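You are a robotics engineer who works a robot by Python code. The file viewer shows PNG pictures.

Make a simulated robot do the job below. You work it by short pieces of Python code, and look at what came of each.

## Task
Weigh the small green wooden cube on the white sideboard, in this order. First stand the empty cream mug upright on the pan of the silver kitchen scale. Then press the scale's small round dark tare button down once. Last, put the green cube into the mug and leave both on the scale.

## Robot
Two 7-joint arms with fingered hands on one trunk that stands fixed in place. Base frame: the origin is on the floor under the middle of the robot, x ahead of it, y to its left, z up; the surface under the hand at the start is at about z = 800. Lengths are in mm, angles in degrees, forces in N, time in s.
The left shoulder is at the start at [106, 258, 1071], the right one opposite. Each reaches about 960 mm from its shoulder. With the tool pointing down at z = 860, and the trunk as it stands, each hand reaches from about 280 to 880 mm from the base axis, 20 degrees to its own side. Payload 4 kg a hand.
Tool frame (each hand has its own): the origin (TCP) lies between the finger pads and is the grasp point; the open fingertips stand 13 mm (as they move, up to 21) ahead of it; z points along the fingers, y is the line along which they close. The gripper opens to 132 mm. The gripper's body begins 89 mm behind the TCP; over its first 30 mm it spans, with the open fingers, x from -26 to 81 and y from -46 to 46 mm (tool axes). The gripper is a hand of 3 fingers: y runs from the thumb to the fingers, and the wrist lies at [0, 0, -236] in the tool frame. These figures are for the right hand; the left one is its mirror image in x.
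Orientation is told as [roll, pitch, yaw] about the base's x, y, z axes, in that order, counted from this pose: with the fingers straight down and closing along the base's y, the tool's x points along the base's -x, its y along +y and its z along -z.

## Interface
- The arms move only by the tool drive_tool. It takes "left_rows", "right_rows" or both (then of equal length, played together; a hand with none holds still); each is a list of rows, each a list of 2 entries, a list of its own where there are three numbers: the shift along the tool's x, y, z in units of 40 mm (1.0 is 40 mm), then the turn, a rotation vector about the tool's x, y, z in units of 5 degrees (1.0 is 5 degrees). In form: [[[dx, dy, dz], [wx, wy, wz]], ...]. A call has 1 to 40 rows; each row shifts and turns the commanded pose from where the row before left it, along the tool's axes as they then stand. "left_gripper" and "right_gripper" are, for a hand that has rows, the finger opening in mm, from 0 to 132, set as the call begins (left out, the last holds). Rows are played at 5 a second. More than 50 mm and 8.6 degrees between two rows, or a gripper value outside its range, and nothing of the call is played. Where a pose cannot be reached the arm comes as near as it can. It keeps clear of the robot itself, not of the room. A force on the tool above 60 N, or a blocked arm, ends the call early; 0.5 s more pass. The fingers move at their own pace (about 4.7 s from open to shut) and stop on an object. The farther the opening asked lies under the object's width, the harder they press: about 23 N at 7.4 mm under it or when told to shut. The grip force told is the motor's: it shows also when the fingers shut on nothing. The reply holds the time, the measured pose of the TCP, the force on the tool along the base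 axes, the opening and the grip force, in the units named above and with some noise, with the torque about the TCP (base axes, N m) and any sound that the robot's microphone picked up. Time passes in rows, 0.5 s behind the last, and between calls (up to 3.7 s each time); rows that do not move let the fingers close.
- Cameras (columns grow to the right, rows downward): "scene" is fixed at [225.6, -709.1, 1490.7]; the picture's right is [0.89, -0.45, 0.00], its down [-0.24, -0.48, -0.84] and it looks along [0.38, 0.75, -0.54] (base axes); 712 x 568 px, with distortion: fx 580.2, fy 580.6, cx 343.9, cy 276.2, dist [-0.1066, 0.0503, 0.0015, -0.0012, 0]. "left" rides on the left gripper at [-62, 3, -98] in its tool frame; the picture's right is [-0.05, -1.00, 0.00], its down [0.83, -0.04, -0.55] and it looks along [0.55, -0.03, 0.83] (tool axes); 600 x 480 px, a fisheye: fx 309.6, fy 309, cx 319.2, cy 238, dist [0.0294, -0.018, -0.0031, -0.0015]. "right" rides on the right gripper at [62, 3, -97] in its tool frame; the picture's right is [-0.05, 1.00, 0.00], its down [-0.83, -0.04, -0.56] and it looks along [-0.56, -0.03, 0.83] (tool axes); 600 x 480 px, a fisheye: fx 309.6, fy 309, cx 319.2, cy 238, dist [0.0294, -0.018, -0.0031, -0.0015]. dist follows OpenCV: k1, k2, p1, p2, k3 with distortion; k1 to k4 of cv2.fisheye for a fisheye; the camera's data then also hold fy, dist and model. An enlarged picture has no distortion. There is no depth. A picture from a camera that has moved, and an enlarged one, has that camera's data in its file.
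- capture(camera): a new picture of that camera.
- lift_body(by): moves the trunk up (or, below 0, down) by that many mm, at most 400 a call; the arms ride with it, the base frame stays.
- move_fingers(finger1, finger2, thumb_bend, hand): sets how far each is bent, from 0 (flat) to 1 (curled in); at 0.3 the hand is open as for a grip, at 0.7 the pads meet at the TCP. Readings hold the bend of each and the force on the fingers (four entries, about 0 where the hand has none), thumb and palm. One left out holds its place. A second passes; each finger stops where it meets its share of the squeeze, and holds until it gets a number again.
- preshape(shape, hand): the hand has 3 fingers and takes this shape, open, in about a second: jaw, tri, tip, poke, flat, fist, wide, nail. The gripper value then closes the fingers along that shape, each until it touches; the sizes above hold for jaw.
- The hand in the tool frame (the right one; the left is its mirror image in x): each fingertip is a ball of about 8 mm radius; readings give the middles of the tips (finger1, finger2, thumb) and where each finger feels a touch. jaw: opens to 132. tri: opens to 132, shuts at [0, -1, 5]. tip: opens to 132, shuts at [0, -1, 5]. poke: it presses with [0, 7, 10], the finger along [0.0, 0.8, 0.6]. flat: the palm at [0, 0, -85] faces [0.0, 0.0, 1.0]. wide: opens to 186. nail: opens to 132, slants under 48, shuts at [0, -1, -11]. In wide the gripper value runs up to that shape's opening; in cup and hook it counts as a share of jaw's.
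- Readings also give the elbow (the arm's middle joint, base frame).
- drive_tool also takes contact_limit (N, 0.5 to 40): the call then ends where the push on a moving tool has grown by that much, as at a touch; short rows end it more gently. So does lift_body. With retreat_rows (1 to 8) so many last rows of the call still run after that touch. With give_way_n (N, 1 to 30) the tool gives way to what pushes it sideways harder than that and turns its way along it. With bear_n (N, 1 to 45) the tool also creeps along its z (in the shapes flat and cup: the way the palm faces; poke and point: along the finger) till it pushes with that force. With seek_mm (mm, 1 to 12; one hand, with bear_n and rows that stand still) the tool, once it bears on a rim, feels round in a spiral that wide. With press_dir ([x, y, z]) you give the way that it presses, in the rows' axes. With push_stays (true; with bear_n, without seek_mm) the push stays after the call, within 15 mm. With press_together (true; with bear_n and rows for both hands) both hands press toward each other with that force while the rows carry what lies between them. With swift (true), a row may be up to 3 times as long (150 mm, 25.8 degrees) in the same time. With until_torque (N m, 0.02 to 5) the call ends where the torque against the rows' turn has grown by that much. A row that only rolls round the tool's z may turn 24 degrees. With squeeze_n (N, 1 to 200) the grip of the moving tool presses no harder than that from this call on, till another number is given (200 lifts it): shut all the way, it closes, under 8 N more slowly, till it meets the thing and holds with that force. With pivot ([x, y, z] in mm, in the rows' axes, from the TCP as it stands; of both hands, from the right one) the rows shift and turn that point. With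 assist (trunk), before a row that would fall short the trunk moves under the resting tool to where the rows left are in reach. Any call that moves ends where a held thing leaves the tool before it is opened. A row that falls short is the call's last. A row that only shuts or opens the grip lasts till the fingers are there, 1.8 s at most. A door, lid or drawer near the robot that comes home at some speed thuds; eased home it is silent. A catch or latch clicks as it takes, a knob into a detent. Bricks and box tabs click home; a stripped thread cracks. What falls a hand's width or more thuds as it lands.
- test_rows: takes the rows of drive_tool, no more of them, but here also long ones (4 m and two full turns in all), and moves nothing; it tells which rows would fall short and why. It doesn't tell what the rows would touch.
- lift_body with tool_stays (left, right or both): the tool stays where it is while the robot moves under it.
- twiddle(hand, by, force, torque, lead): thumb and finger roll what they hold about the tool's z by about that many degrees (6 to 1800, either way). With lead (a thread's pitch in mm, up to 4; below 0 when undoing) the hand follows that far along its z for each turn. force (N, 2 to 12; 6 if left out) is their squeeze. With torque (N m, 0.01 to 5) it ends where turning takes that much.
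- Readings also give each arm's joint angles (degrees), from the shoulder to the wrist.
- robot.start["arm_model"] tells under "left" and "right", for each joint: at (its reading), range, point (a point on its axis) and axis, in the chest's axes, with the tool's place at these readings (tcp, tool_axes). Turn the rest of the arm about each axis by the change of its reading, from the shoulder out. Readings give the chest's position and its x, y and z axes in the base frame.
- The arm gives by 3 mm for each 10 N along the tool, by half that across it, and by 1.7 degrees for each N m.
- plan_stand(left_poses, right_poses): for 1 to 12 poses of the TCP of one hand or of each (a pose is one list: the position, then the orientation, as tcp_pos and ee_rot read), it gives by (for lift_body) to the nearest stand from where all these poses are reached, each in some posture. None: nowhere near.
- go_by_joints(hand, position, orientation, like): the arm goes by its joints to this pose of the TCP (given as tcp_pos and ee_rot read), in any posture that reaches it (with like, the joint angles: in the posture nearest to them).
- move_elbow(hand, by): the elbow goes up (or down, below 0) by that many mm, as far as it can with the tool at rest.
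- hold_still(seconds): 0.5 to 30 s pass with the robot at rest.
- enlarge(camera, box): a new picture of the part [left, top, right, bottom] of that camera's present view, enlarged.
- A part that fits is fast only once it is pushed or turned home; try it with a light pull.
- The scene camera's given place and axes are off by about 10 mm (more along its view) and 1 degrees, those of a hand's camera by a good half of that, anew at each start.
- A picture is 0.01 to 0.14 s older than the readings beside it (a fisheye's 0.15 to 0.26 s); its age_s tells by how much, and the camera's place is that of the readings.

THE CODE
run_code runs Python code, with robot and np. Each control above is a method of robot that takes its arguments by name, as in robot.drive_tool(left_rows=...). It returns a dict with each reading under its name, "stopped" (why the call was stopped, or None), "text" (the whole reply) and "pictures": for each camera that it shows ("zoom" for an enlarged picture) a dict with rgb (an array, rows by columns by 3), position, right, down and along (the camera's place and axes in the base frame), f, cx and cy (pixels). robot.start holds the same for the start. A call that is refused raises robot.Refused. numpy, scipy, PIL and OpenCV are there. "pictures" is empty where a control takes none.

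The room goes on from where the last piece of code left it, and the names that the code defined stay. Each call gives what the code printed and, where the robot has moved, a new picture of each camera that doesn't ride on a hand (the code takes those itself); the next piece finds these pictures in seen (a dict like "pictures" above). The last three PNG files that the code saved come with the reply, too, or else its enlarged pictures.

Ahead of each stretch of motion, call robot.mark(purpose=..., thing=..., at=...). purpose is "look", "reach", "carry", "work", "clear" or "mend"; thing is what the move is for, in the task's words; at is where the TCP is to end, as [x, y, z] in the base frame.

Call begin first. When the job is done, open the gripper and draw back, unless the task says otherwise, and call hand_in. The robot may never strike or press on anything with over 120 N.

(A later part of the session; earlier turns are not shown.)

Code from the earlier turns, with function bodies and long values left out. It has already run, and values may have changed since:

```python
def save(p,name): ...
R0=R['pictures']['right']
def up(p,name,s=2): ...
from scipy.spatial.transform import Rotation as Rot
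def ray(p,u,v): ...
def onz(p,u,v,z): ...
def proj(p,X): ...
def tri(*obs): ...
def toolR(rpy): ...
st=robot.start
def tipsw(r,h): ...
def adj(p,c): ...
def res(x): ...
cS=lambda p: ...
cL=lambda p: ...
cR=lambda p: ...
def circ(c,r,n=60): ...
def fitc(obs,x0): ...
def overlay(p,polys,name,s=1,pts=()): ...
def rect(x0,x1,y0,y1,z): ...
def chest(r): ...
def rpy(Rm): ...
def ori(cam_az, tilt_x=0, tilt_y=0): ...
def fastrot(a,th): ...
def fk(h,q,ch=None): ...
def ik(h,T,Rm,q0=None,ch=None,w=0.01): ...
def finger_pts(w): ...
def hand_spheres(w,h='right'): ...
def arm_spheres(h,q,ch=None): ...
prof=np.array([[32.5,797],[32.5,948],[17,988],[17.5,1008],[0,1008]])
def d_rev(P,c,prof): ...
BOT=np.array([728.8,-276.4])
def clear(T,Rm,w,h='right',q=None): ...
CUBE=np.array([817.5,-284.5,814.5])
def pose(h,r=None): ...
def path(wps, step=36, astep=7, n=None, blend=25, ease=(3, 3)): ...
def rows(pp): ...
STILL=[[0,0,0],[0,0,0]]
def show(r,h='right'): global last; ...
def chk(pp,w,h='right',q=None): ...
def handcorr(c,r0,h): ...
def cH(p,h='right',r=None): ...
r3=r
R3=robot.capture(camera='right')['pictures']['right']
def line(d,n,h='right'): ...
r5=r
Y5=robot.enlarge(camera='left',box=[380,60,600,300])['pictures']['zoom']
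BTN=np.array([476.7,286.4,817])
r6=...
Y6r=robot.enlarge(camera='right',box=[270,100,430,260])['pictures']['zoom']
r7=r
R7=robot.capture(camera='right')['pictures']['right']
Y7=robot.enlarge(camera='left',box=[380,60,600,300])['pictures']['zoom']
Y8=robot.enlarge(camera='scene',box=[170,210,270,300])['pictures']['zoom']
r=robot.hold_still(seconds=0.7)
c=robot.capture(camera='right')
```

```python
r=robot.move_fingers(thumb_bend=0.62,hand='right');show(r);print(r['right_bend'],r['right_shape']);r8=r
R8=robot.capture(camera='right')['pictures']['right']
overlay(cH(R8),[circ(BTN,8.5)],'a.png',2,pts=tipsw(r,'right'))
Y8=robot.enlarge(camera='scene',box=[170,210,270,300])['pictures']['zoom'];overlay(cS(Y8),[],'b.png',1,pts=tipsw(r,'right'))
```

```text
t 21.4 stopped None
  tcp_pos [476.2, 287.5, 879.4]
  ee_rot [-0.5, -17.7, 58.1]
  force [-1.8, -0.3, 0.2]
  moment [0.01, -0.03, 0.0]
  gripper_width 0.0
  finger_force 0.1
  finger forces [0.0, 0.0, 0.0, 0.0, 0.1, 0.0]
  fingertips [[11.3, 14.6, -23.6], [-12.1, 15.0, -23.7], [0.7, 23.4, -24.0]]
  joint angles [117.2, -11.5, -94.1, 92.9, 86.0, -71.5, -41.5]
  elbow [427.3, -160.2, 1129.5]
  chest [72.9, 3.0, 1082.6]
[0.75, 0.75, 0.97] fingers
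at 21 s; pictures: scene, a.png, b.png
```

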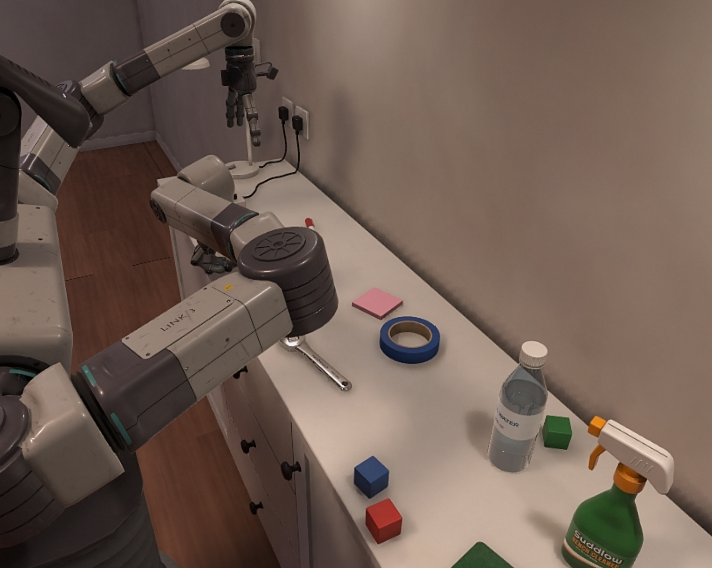

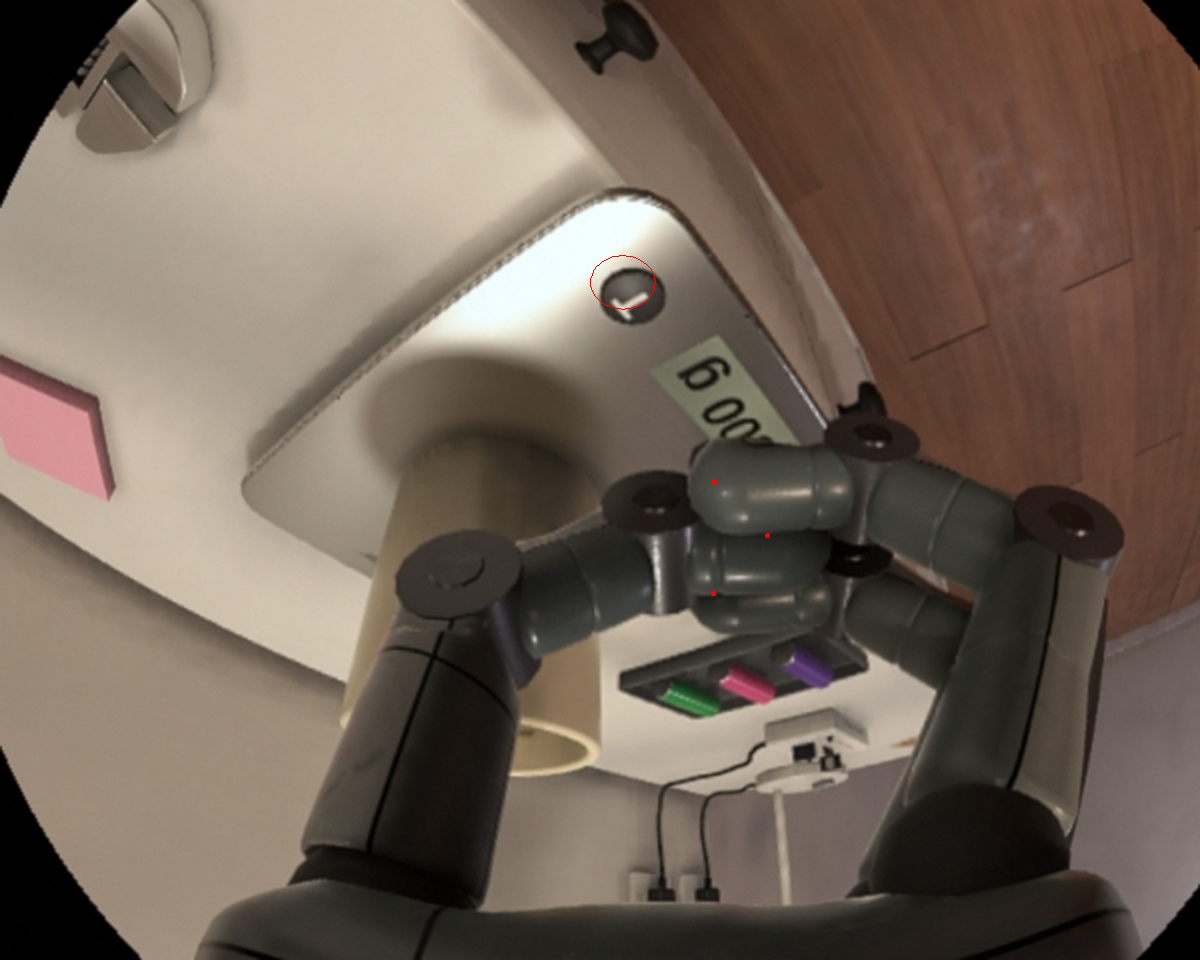

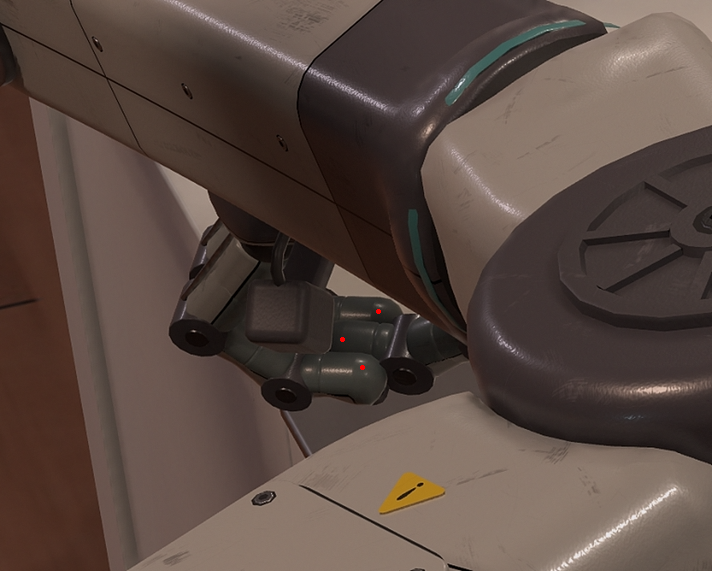

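```python
robot.mark(purpose='mend',thing='tare button',at=[476,287.5,879.4])
r=robot.move_fingers(finger1=0.3,finger2=0.3,thumb_bend=0.6,hand='right');show(r);print(r['right_bend'],r['right_shape']);r8=r
R8=robot.capture(camera='right')['pictures']['right']
overlay(cH(R8),[circ(BTN,8.5)],'a.png',2,pts=tipsw(r,'right'))
Y8=robot.enlarge(camera='scene',box=[150,200,270,300])['pictures']['zoom'];overlay(cS(Y8),[],'b.png',1,pts=tipsw(r,'right'))
```

```text
t 22.7 stopped None
  tcp_pos [476.2, 287.5, 879.4]
  ee_rot [-0.5, -17.7, 58.1]
  force [-0.1, -0.3, 1.0]
  moment [-0.04, 0.01, 0.01]
  gripper_width 0.0
  finger_force 0.0
  finger forces [0.0, 0.0, 0.0, 0.1, 0.0, 0.1]
  fingertips [[11.5, 10.7, -16.6], [-11.9, 11.8, -18.3], [0.4, 17.3, -16.0]]
  joint angles [117.2, -11.5, -94.1, 92.9, 86.0, -71.5, -41.5]
  elbow [427.3, -160.2, 1129.5]
  chest [72.9, 3.0, 1082.6]
[0.75, 0.75, 0.9] fingers
at 23 s; pictures: scene, a.png, b.png
```

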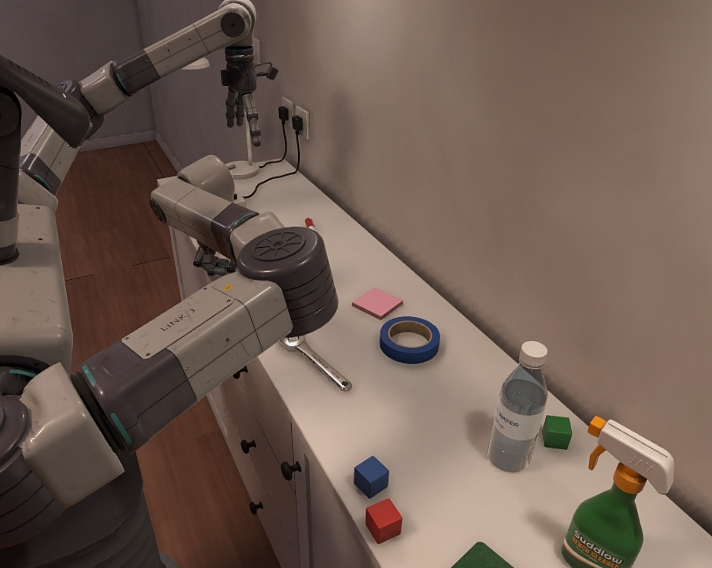

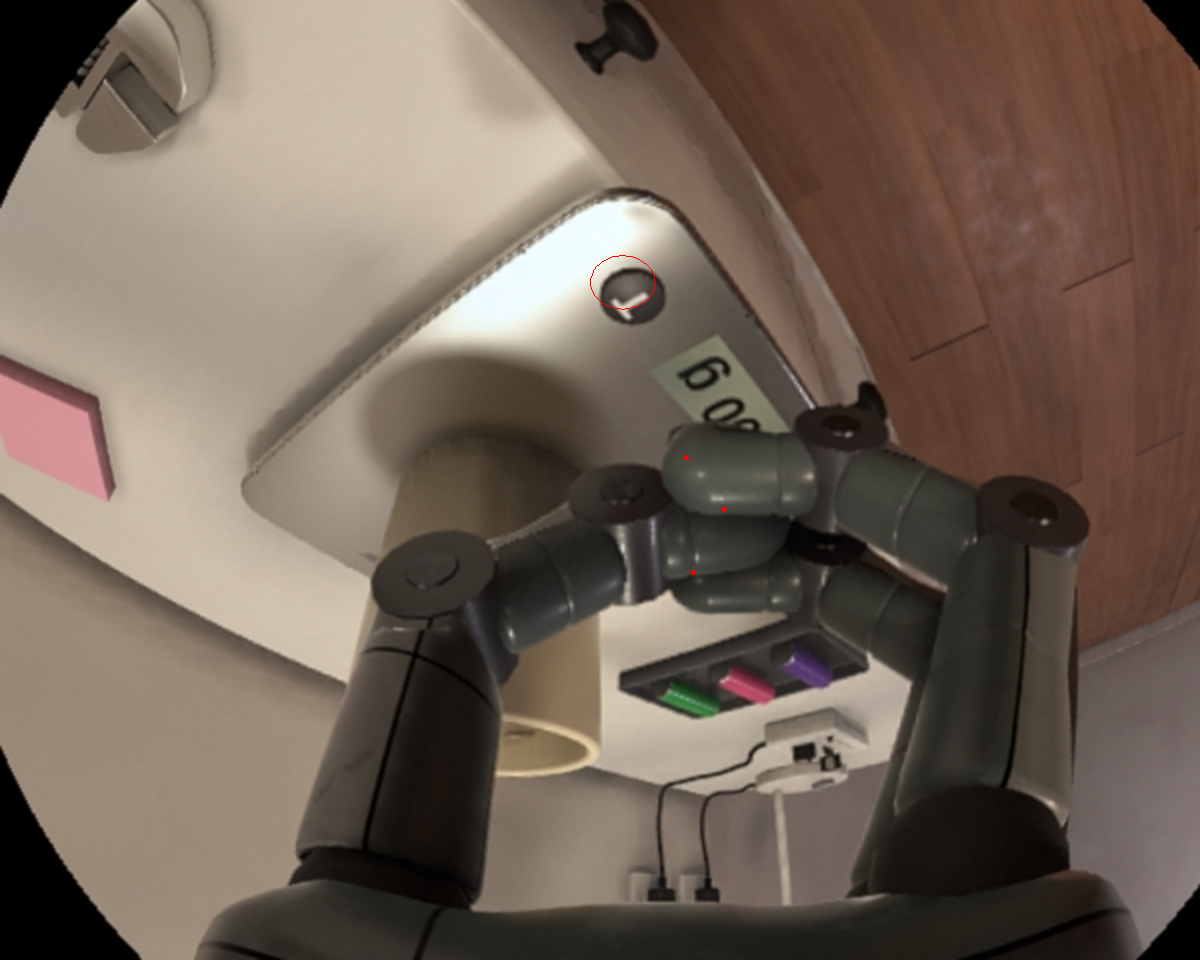

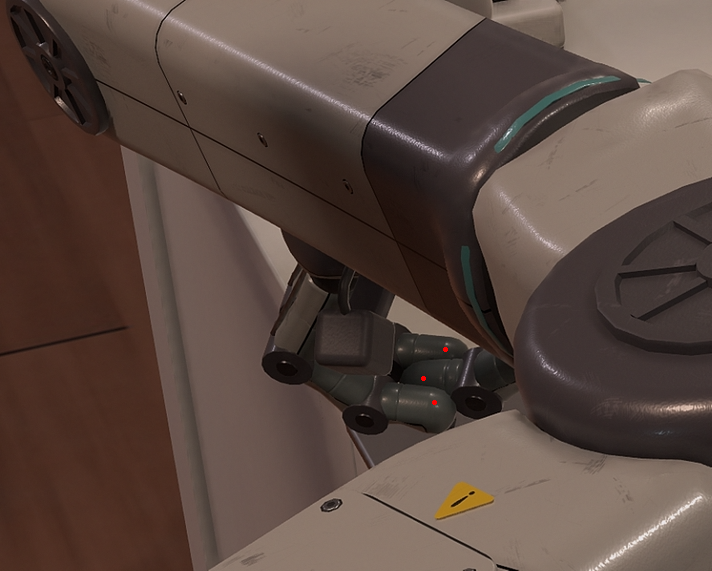

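```python
for i in range(3):
    r=robot.hold_still(seconds=0.8);print(r['time_s'],r['right_bend'],r['right_fingertips'],r['right_finger forces'])
    if r['right_bend'][0]<0.33: break
last=r;r8=r
R8=robot.capture(camera='right')['pictures']['right']
overlay(cH(R8),[circ(BTN,8.5)],'a.png',2,pts=tipsw(r,'right'))
```

```text
23.5 [0.74, 0.75, 0.9] [[12.3, 10.6, -16.7], [-11.5, 11.2, -16.7], [0.4, 17.3, -16.0]] [0.0, 0.1, 0.1, 0.0, 0.1, 0.0]
24.3 [0.74, 0.75, 0.9] [[11.7, 11.5, -15.3], [-11.5, 11.2, -16.7], [0.4, 17.3, -16.0]] [0.0, 0.1, 0.0, 0.0, 0.0, 0.0]
25.1 [0.74, 0.75, 0.9] [[11.4, 10.9, -16.2], [-11.5, 11.2, -16.7], [0.4, 17.3, -16.0]] [0.0, 0.0, 0.0, 0.0, 0.0, 0.0]
at 25 s; pictures: scene, a.png
```

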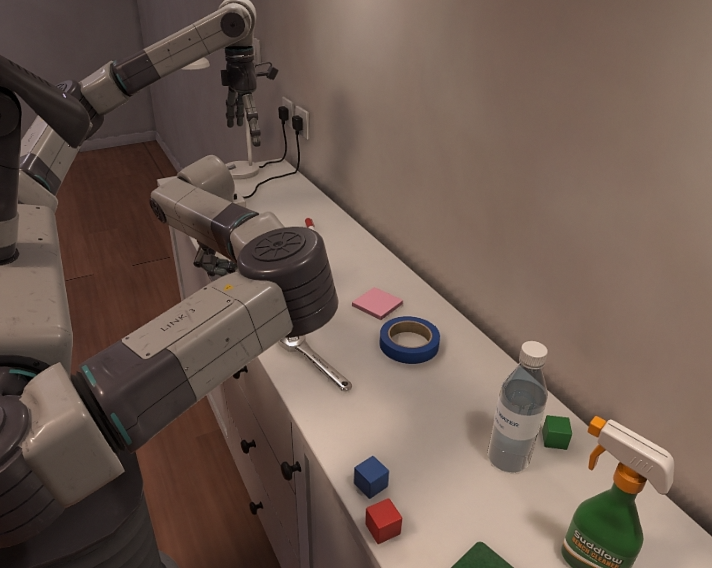

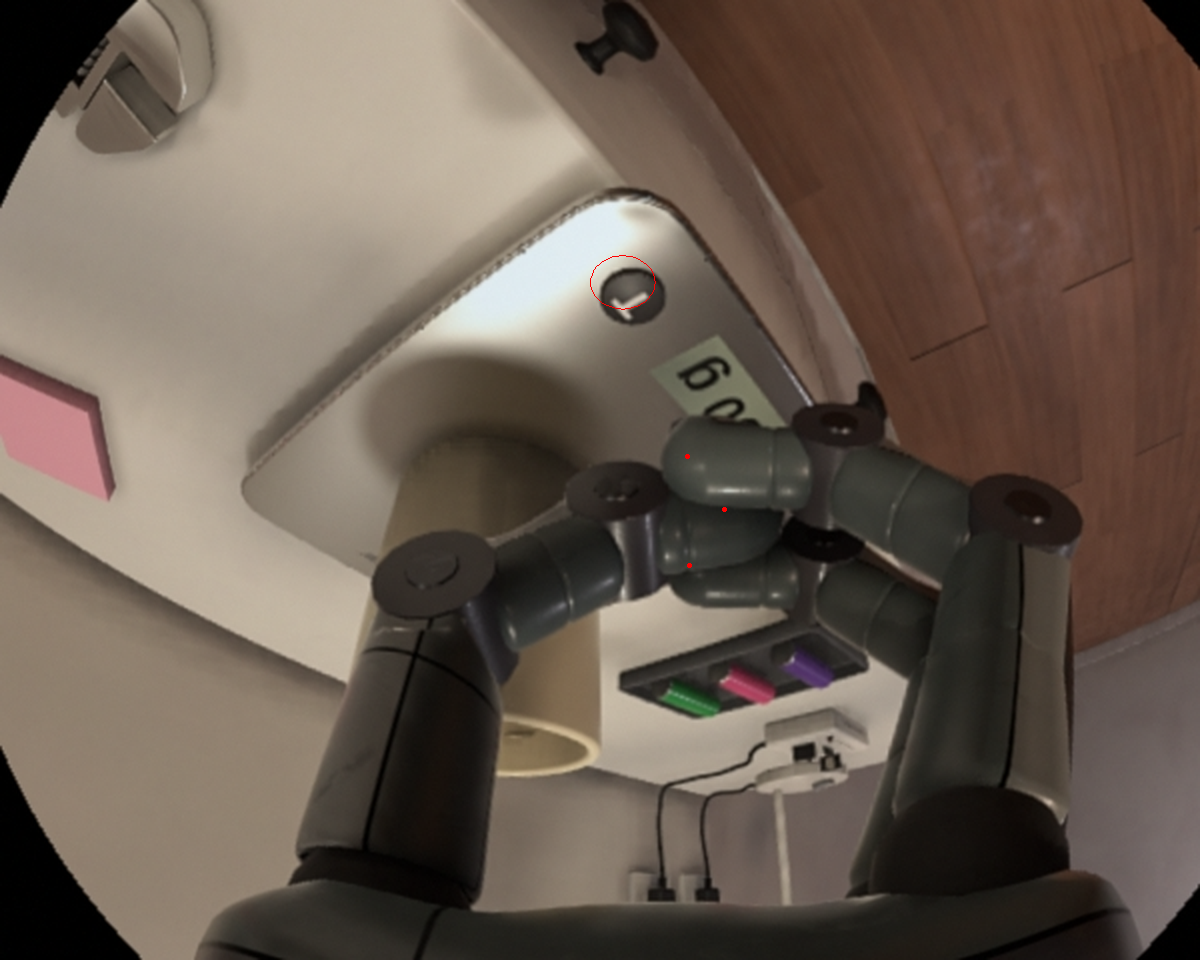

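```python
r=robot.drive_tool(right_rows=[STILL]*2,right_gripper=132,squeeze_n=200);show(r);print(r['right_bend'],r['right_shape'])
R8=robot.capture(camera='right')['pictures']['right']
overlay(cH(R8),[circ(BTN,8.5)],'a.png',2,pts=tipsw(r,'right'))
```

```text
t 25.9 stopped None
  tcp_pos [476.2, 287.5, 879.4]
  ee_rot [-0.5, -17.7, 58.1]
  force [-0.9, -0.9, -0.2]
  moment [-0.03, 0.02, 0.0]
  gripper_width 0.0
  finger_force 0.0
  finger forces [0.0, 0.0, 0.1, 0.1, 0.0, 0.0]
  fingertips [[11.5, 17.5, -19.6], [-12.0, 17.6, -20.4], [-0.6, 24.9, -17.2]]
  joint angles [117.2, -11.5, -94.1, 92.9, 86.0, -71.5, -41.5]
  elbow [427.3, -160.2, 1129.5]
  chest [72.9, 3.0, 1082.6]
  > right joints allow a turn about the tool's z of: [210.0, -130.0]
[0.72, 0.72, 1.0] poke
at 26 s; pictures: scene, a.png
```

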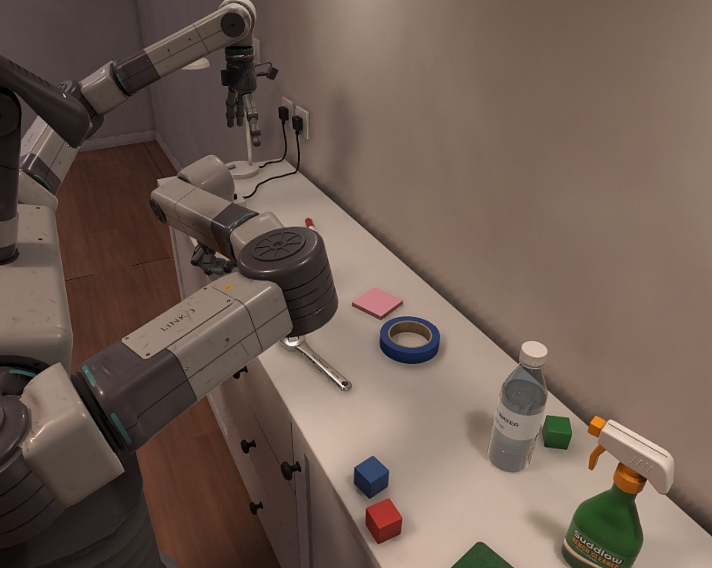

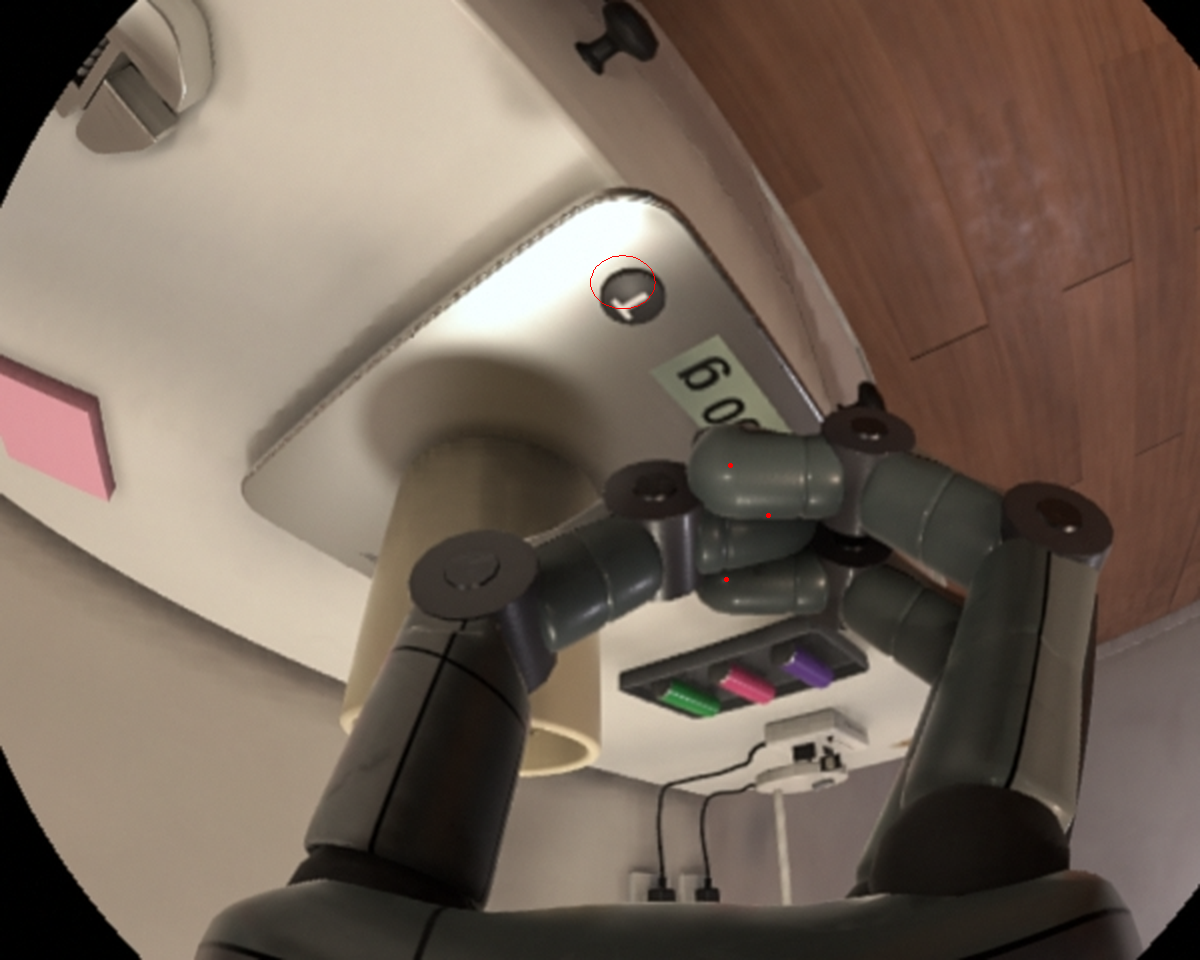

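```python
r=robot.preshape(shape='jaw',hand='right');show(r);print(r['right_bend'],r['right_shape'])
R8=robot.capture(camera='right')['pictures']['right']
overlay(cH(R8),[circ(BTN,8.5)],'a.png',2,pts=tipsw(r,'right'))
```

```text
t 26.8 stopped None
  tcp_pos [476.2, 287.5, 879.4]
  ee_rot [-0.5, -17.7, 58.1]
  force [0.3, 0.2, 0.8]
  moment [0.01, 0.01, -0.02]
  gripper_width 131.9
  finger_force 0.0
  finger forces [0.0, 0.0, 0.0, 0.0, 0.1, 0.0]
  fingertips [[12.1, 72.8, 5.9], [-12.0, 73.3, 6.1], [0.4, -75.0, 5.1]]
  joint angles [117.2, -11.5, -94.1, 92.9, 86.0, -71.5, -41.5]
  elbow [427.3, -160.2, 1129.5]
  chest [72.9, 3.0, 1082.6]
[0.3, 0.3, 0.2] jaw
at 27 s; pictures: scene, a.png
```

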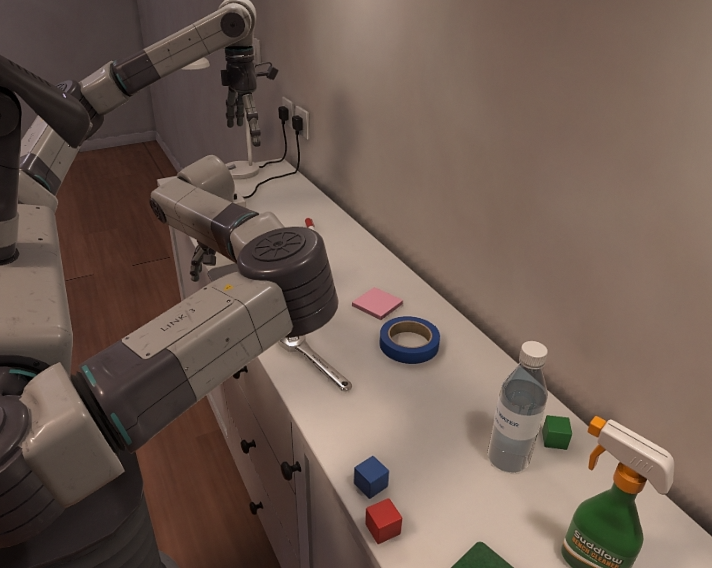

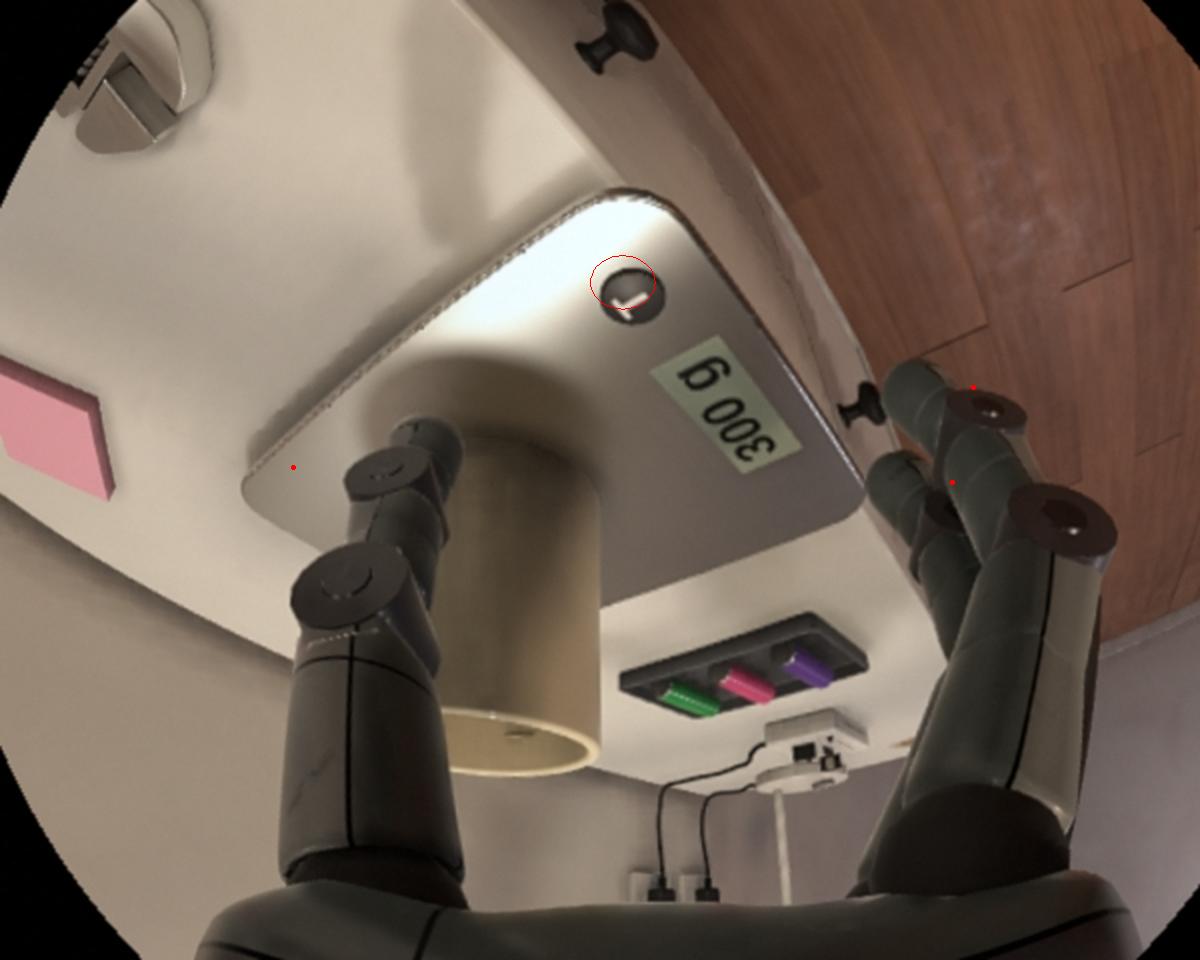

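```python
print(onz(cH(Y6r,r=r6),177,209,818),onz(Y6r,177,209,818),onz(cH(Y7,'left',r7),308/2,831/2,818))
BTN=np.array([476.8,287.8,818])
T0,Rb=pose('right')
tip=np.array([0,-37.5,4.])
Tb2=BTN+[0,0,8+9]-Rb@tip
p5=path([(T0,Rb),(Tb2,Rb)],step=12)
t=robot.test_rows(right_rows=rows(p5)+line([0,0,-14],2))['text'];print(t,len(p5))
robot.mark(purpose='reach',thing='tare button',at=[float(a) for a in Tb2])
if t.startswith('every'):
    r=robot.drive_tool(right_rows=rows(p5),right_gripper=58);show(r);r9=r;print(tipsw(r,'right'))
    R9=robot.capture(camera='right')['pictures']['right']
    overlay(cH(R9),[circ(BTN,8.5)],'a.png',2,pts=tipsw(r,'right'))
    Y9=robot.enlarge(camera='left',box=[430,170,530,270])['pictures']['zoom'];overlay(cH(Y9,'left'),[circ(BTN,8.5)],'b.png',1.5,pts=tipsw(r,'right'))
    Y9s=robot.enlarge(camera='scene',box=[170,230,280,320])['pictures']['zoom'];overlay(cS(Y9s),[circ(BTN,8.5)],'c.png',1,pts=tipsw(r,'right'))
```

```text
[475.3 291.6 818. ] [478.6 292.2 818. ] [478.5 287.1 818. ]
every row is in reach
right fingertips at the last pose, as now bent (base frame): [[377.0, 337.0, 815.0], [389.0, 357.0, 822.0], [509.0, 269.0, 819.0]] 9
t 28.9 stopped None
  tcp_pos [444.3, 306.1, 838.7]
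  ee_rot [-0.5, -17.7, 58.1]
  force [-0.2, -0.3, 0.5]
  moment [-0.02, -0.01, -0.02]
  gripper_width 53.7
  finger_force 0.0
  finger forces [0.1, 0.1, 0.0, 0.1, 0.0, 0.0]
  fingertips [[12.0, 34.0, 5.0], [-12.3, 33.7, 5.7], [-0.5, -36.3, 3.9]]
  joint angles [115.6, -15.5, -97.8, 93.5, 82.8, -68.7, -36.1]
  elbow [422.5, -140.1, 1116.0]
  chest [73.4, 2.4, 1082.7]
  > right joints allow a turn about the tool's z of: [220.0, -130.0]
[[410.3 315.7 830. ]
 [422.9 335.4 836.7]
 [476.  288.2 835.4]]
at 29 s; pictures: scene, a.png, b.png, c.png
```

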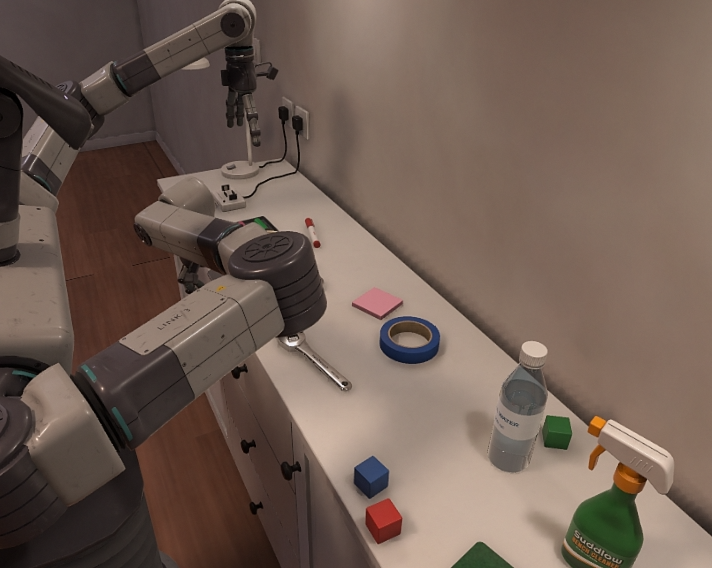

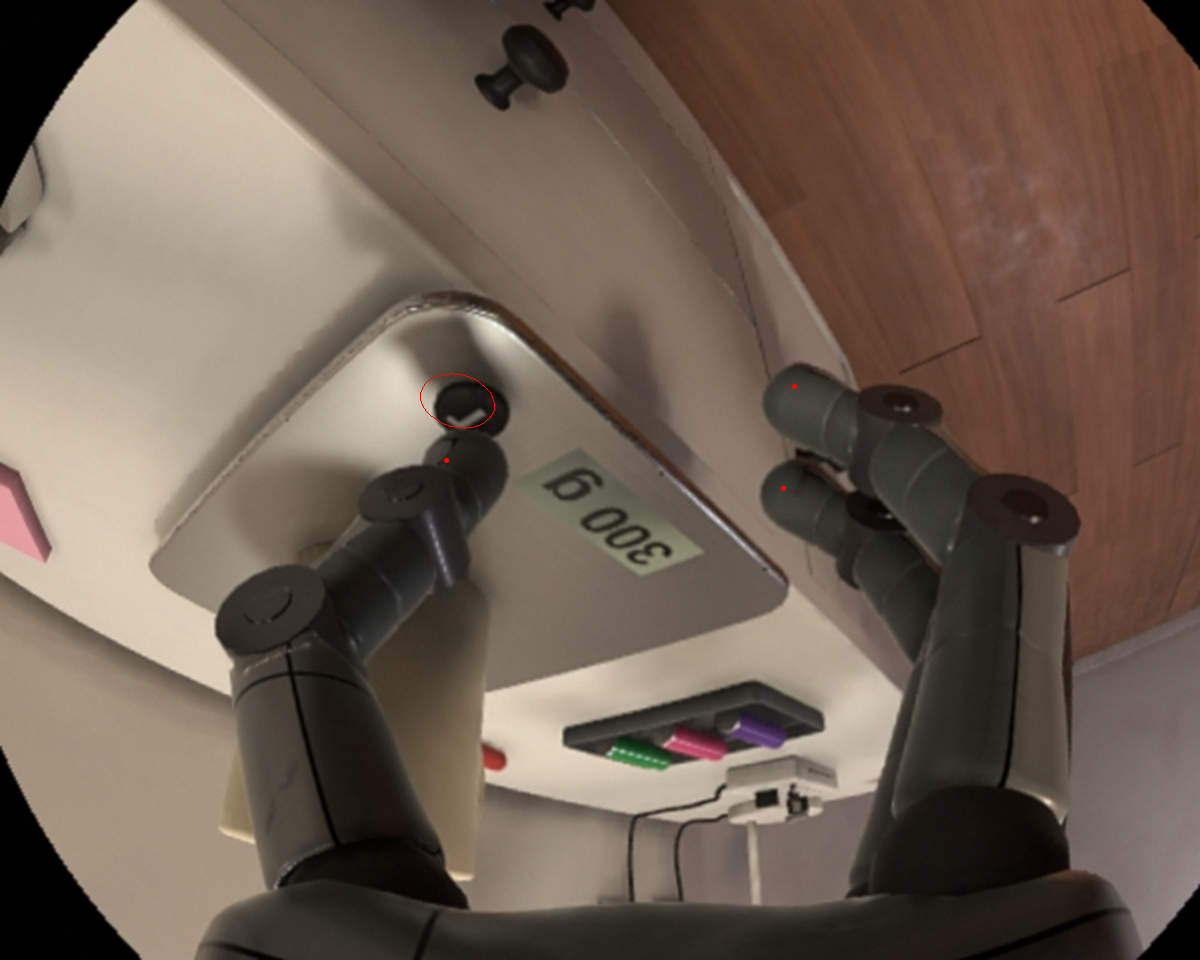

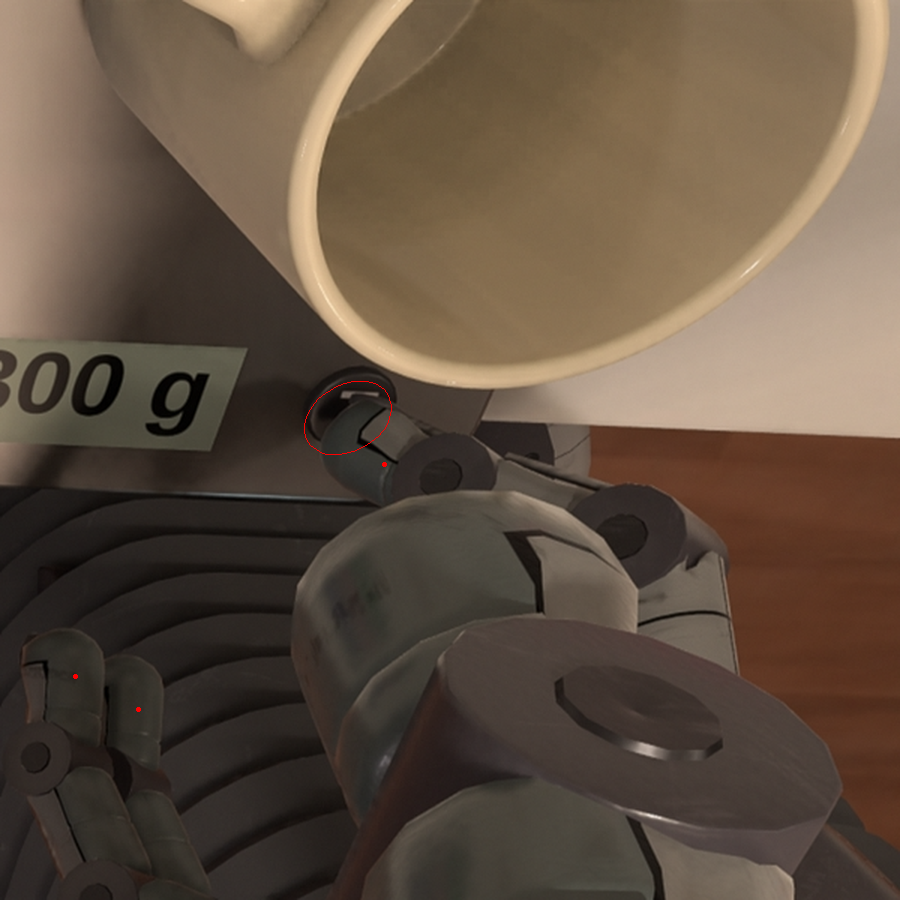

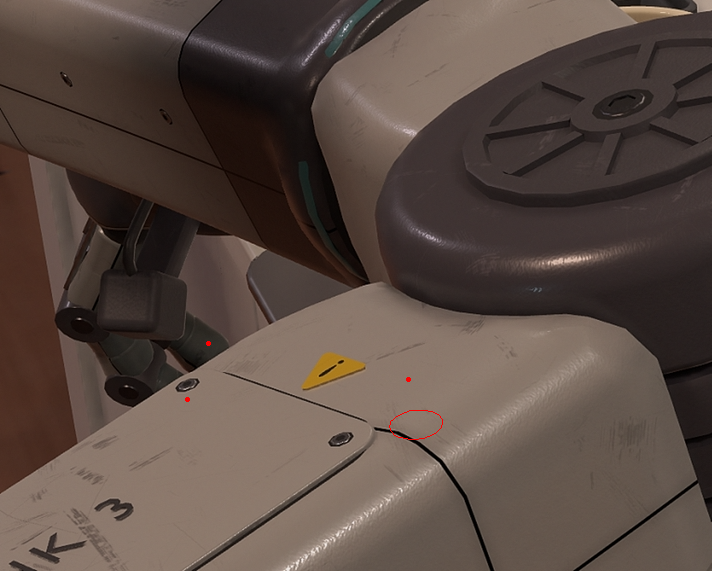

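```python
T0,Rb=pose('right')
robot.mark(purpose='work',thing='tare button',at=[float(a) for a in T0+[0.6,-1.4,-12]])
r=robot.drive_tool(right_rows=line([0.6,-1.4,-4],2)+line([0,0,-14],9)+line([0,0,18],3),contact_limit=6,retreat_rows=3);show(r);r10=r;print(tipsw(r,'right'))
R10=robot.capture(camera='right')['pictures']['right']
up(R10,'a.png')
Y10=robot.enlarge(camera='left',box=[380,60,600,300])['pictures']['zoom'];save(Y10,'b.png')
```

```text
t 31.9 stopped None
  tcp_pos [444.9, 305.7, 852.0]
  ee_rot [-0.3, -17.8, 58.1]
  force [0.2, 0.0, -0.2]
  moment [-0.03, 0.01, 0.01]
  gripper_width 57.3
  finger_force 0.1
  finger forces [0.0, 0.1, 0.0, 0.1, 0.1, 0.0]
  fingertips [[11.0, 36.8, 4.3], [-11.9, 38.4, 5.8], [-0.7, -37.7, 3.3]]
  joint angles [116.0, -15.1, -96.4, 93.6, 83.4, -69.8, -36.7]
  elbow [422.8, -140.2, 1118.4]
  chest [73.2, 2.3, 1082.7]
  > right joints allow a turn about the tool's z of: [210.0, -130.0]
  > a touch in row 7; it went on from row 12
  > heard: click
[[408.9 317.4 844.4]
 [419.3 337.2 849.9]
 [477.8 287.1 849.3]]
at 32 s; pictures: scene, a.png, b.png
```

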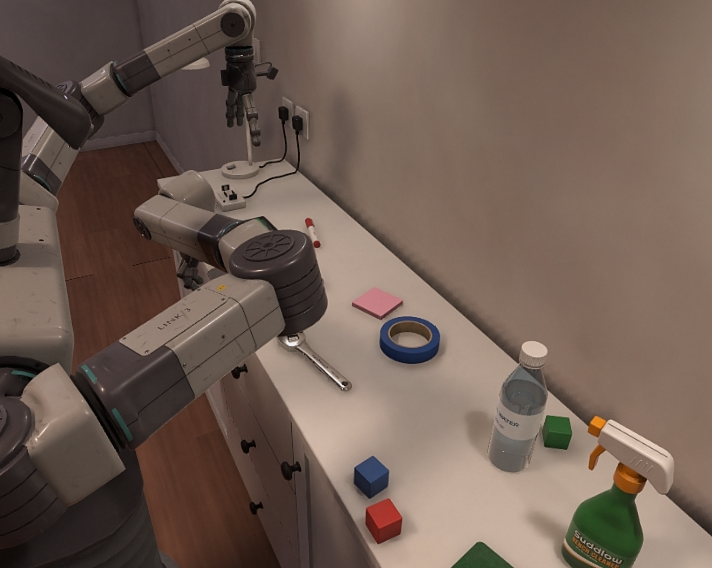

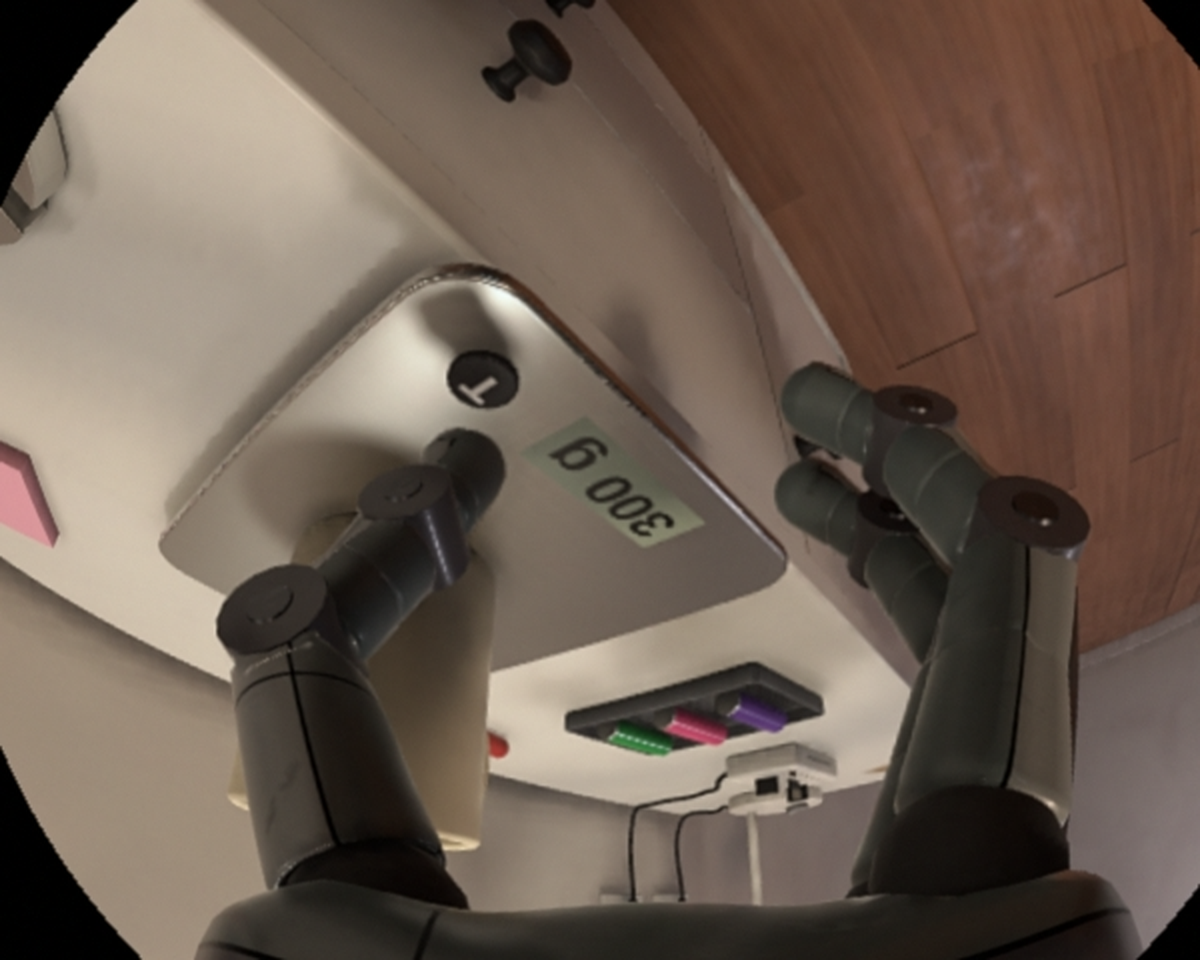

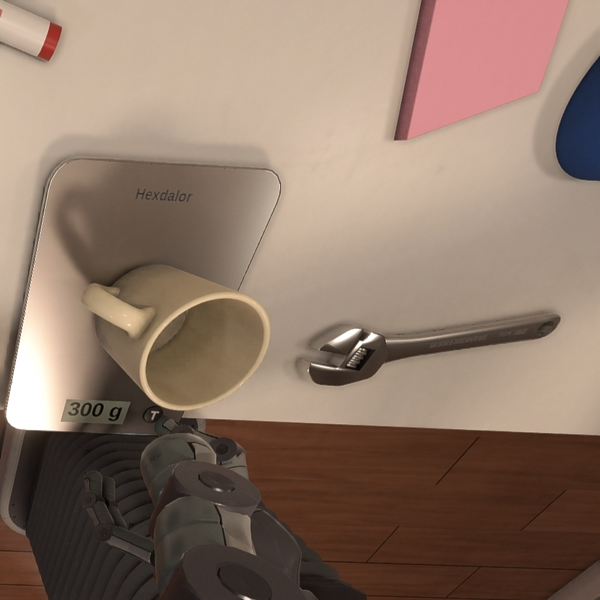

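```python
r=robot.hold_still(seconds=1.2);show(r);r11=r
R11=robot.capture(camera='right')['pictures']['right']
overlay(cH(R11),[circ(BTN,8.5)],'a.png',2,pts=tipsw(r,'right'))
```

```text
t 33.1 stopped None
  tcp_pos [445.2, 305.6, 852.1]
  ee_rot [-0.4, -17.7, 58.1]
  force [-0.1, -0.2, 0.1]
  moment [-0.05, 0.0, 0.03]
  gripper_width 57.3
  finger_force 0.1
  finger forces [0.0, 0.0, 0.1, 0.0, 0.1, 0.0]
  fingertips [[11.0, 36.8, 4.3], [-11.9, 38.4, 5.8], [-0.7, -37.7, 3.3]]
  joint angles [116.0, -15.1, -96.4, 93.6, 83.4, -69.8, -36.7]
  elbow [423.6, -139.5, 1116.6]
  chest [73.3, 2.3, 1082.7]
at 33 s; pictures: scene, a.png
```

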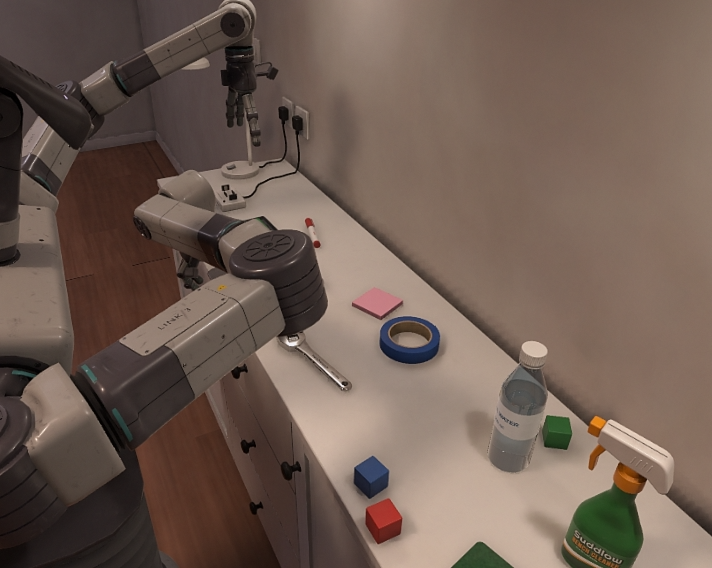

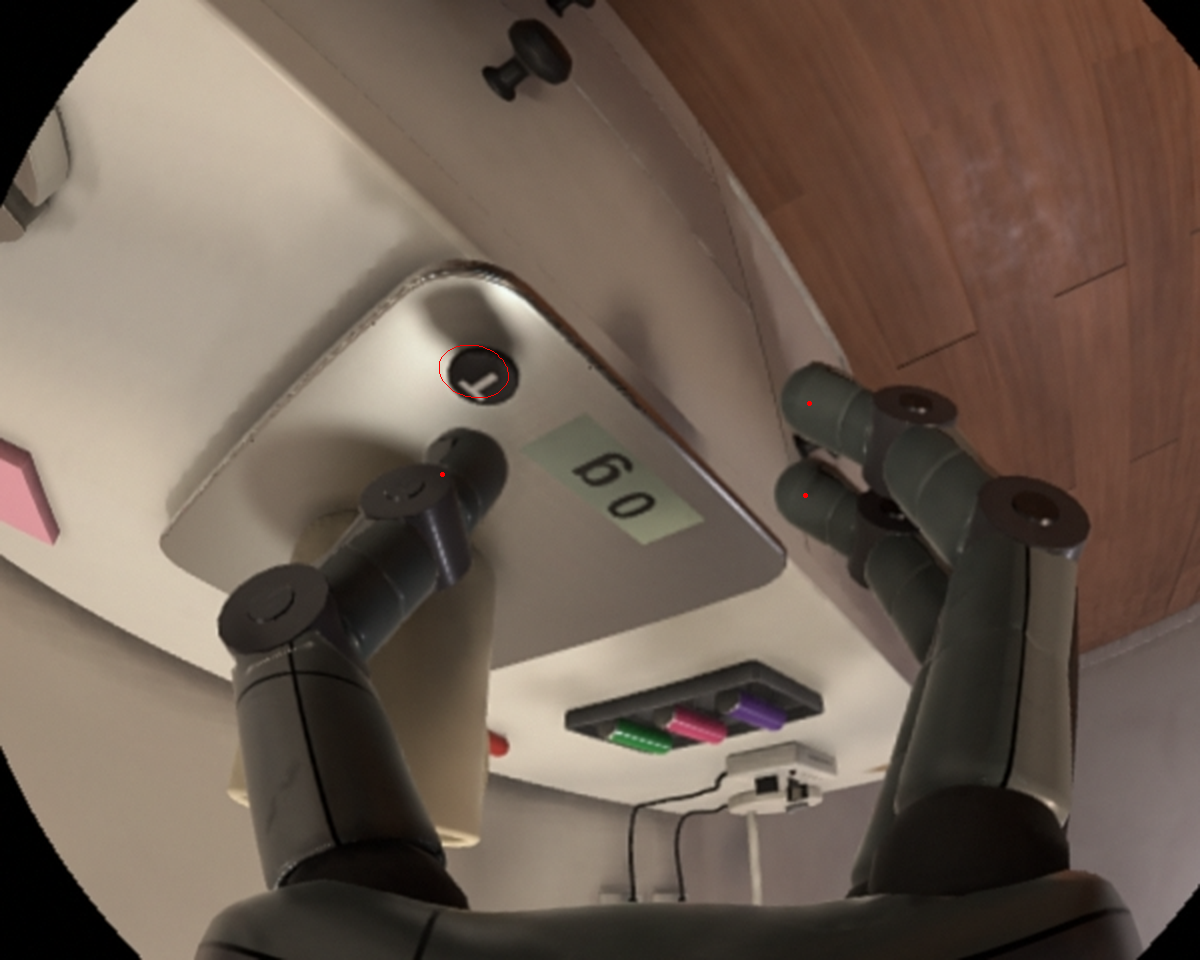

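```python
def toolpt(p,r,u,v,x):
    T,Rm=pose('right',r);o,d=ray(cH(p,r=r),u,v);o=Rm.T@(o-T)+[0,-2,0];d=Rm.T@d;return o+d*(x-o[0])/d[0]
for nm,p,rr,pts in(('132',R0,st,[(268,605),(285,497),(1060,513),(1020,410)]),('57',R11,r11,[(270,603),(404,490),(1034,507),(912,403)])):
    for xs in((13,11,23,22),(16,14,27,25)):
        print(nm,[toolpt(p,rr,u/2,v/2,x) for (u,v),x in zip(pts,xs)])
print('knuckle edge',toolpt(R11,r11,219/2,625/2,15),toolpt(R11,r11,328/2,595/2,15),toolpt(R11,r11,361/2,502/2,13),toolpt(R11,r11,449/2,483/2,13))
print('f knuckle edge',toolpt(R11,r11,977/2,500/2,24),toolpt(R11,r11,1089/2,525/2,24))
# left camera's view of the other face of the thumb knuckles
def toolptL(p,r,u,v,x):
    T,Rm=pose('right',r);o,d=ray(cH(p,'left',r),u,v);o=Rm.T@(o-T);d=Rm.T@d;return o+d*(x-o[0])/d[0]
print([toolptL(Y5,r5,u/2,v/2,x) for u,v,x in[(653,592,-15),(521,573,-13),(290,873,-24),(238,801,-23)]])
print('mug',fitc([(cH(Y7,'left',r7),[(u/2,v/2) for u,v in[(279,745),(541,655),(465,584),(358,821),(330,635),(480,773)]]),(cH(R8,r=r8),[(u/2,v/2) for u,v in[(600,750),(520,777),(460,708),(560,723)]]),(cH(R7,r=r7),[(341/2,720/2)])],[569,330,910,39]))
print('inner',[onz(cH(Y7,'left',r7),u/2,v/2,909) for u,v in[(293,745),(528,660),(463,598),(362,808)]])
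def cubepoly(c,a,s=35):
    Rz=Rot.from_euler('z',a,degrees=True).as_matrix();h=s/2
    P=[rect(-h,h,-h,h,h),rect(-h,h,-h,h,-h)]+[np.array([[x,y,-h],[x,y,h]]) for x in(-h,h) for y in(-h,h)]
    return [c+p@Rz.T for p in P]
overlay(cH(R3,r=r3),cubepoly(CUBE,53.5),'a.png',2)
Y11=robot.enlarge(camera='scene',box=[460,325,620,485])['pictures']['zoom']
overlay(cS(Y11),cubepoly(CUBE,53.5)+[circ([*BOT,z],r_) for r_,z in prof[:-1]],'b.png',1.5)
```

```text
132 [array([ 13. , -50.5, -50.8]), array([ 11. , -63.5, -21.5]), array([ 23. ,  53.5, -50.4]), array([ 22. ,  64.5, -21.1])]
132 [array([ 16. , -47.4, -53.8]), array([ 14. , -59.8, -26. ]), array([ 27. ,  48.7, -55.3]), array([ 25. ,  60.2, -26.8])]
57 [array([ 13. , -48.4, -48.8]), array([ 11. , -37.5, -19.6]), array([ 23. ,  50.7, -47.9]), array([ 22. ,  45.5, -18. ])]
57 [array([ 16. , -45.4, -51.8]), array([ 14. , -35.2, -24.1]), array([ 27. ,  46.2, -52.9]), array([ 25. ,  42.6, -23.7])]
knuckle edge [ 15.  -52.8 -55.3] [ 15. -38. -49.] [ 13.  -42.7 -25.5] [ 13.  -28.6 -21.2]
f knuckle edge [ 24.   42.3 -46.9] [ 24.   55.6 -53.5]
[array([-15. , -56.7, -48.6]), array([-13. , -46.8, -15.9]), array([-24. ,  57.1, -45.6]), array([-23. ,  52.8, -12.2])]
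mug (array([568.6, 333.9, 912.6,  40.4]), np.float64(4.4727221051643795))
inner [array([556., 362., 909.]), array([587.6, 298.6, 909. ]), array([605. , 327.3, 909. ]), array([534.5, 330.4, 909. ])]
at 33 s; pictures: a.png, b.png
```

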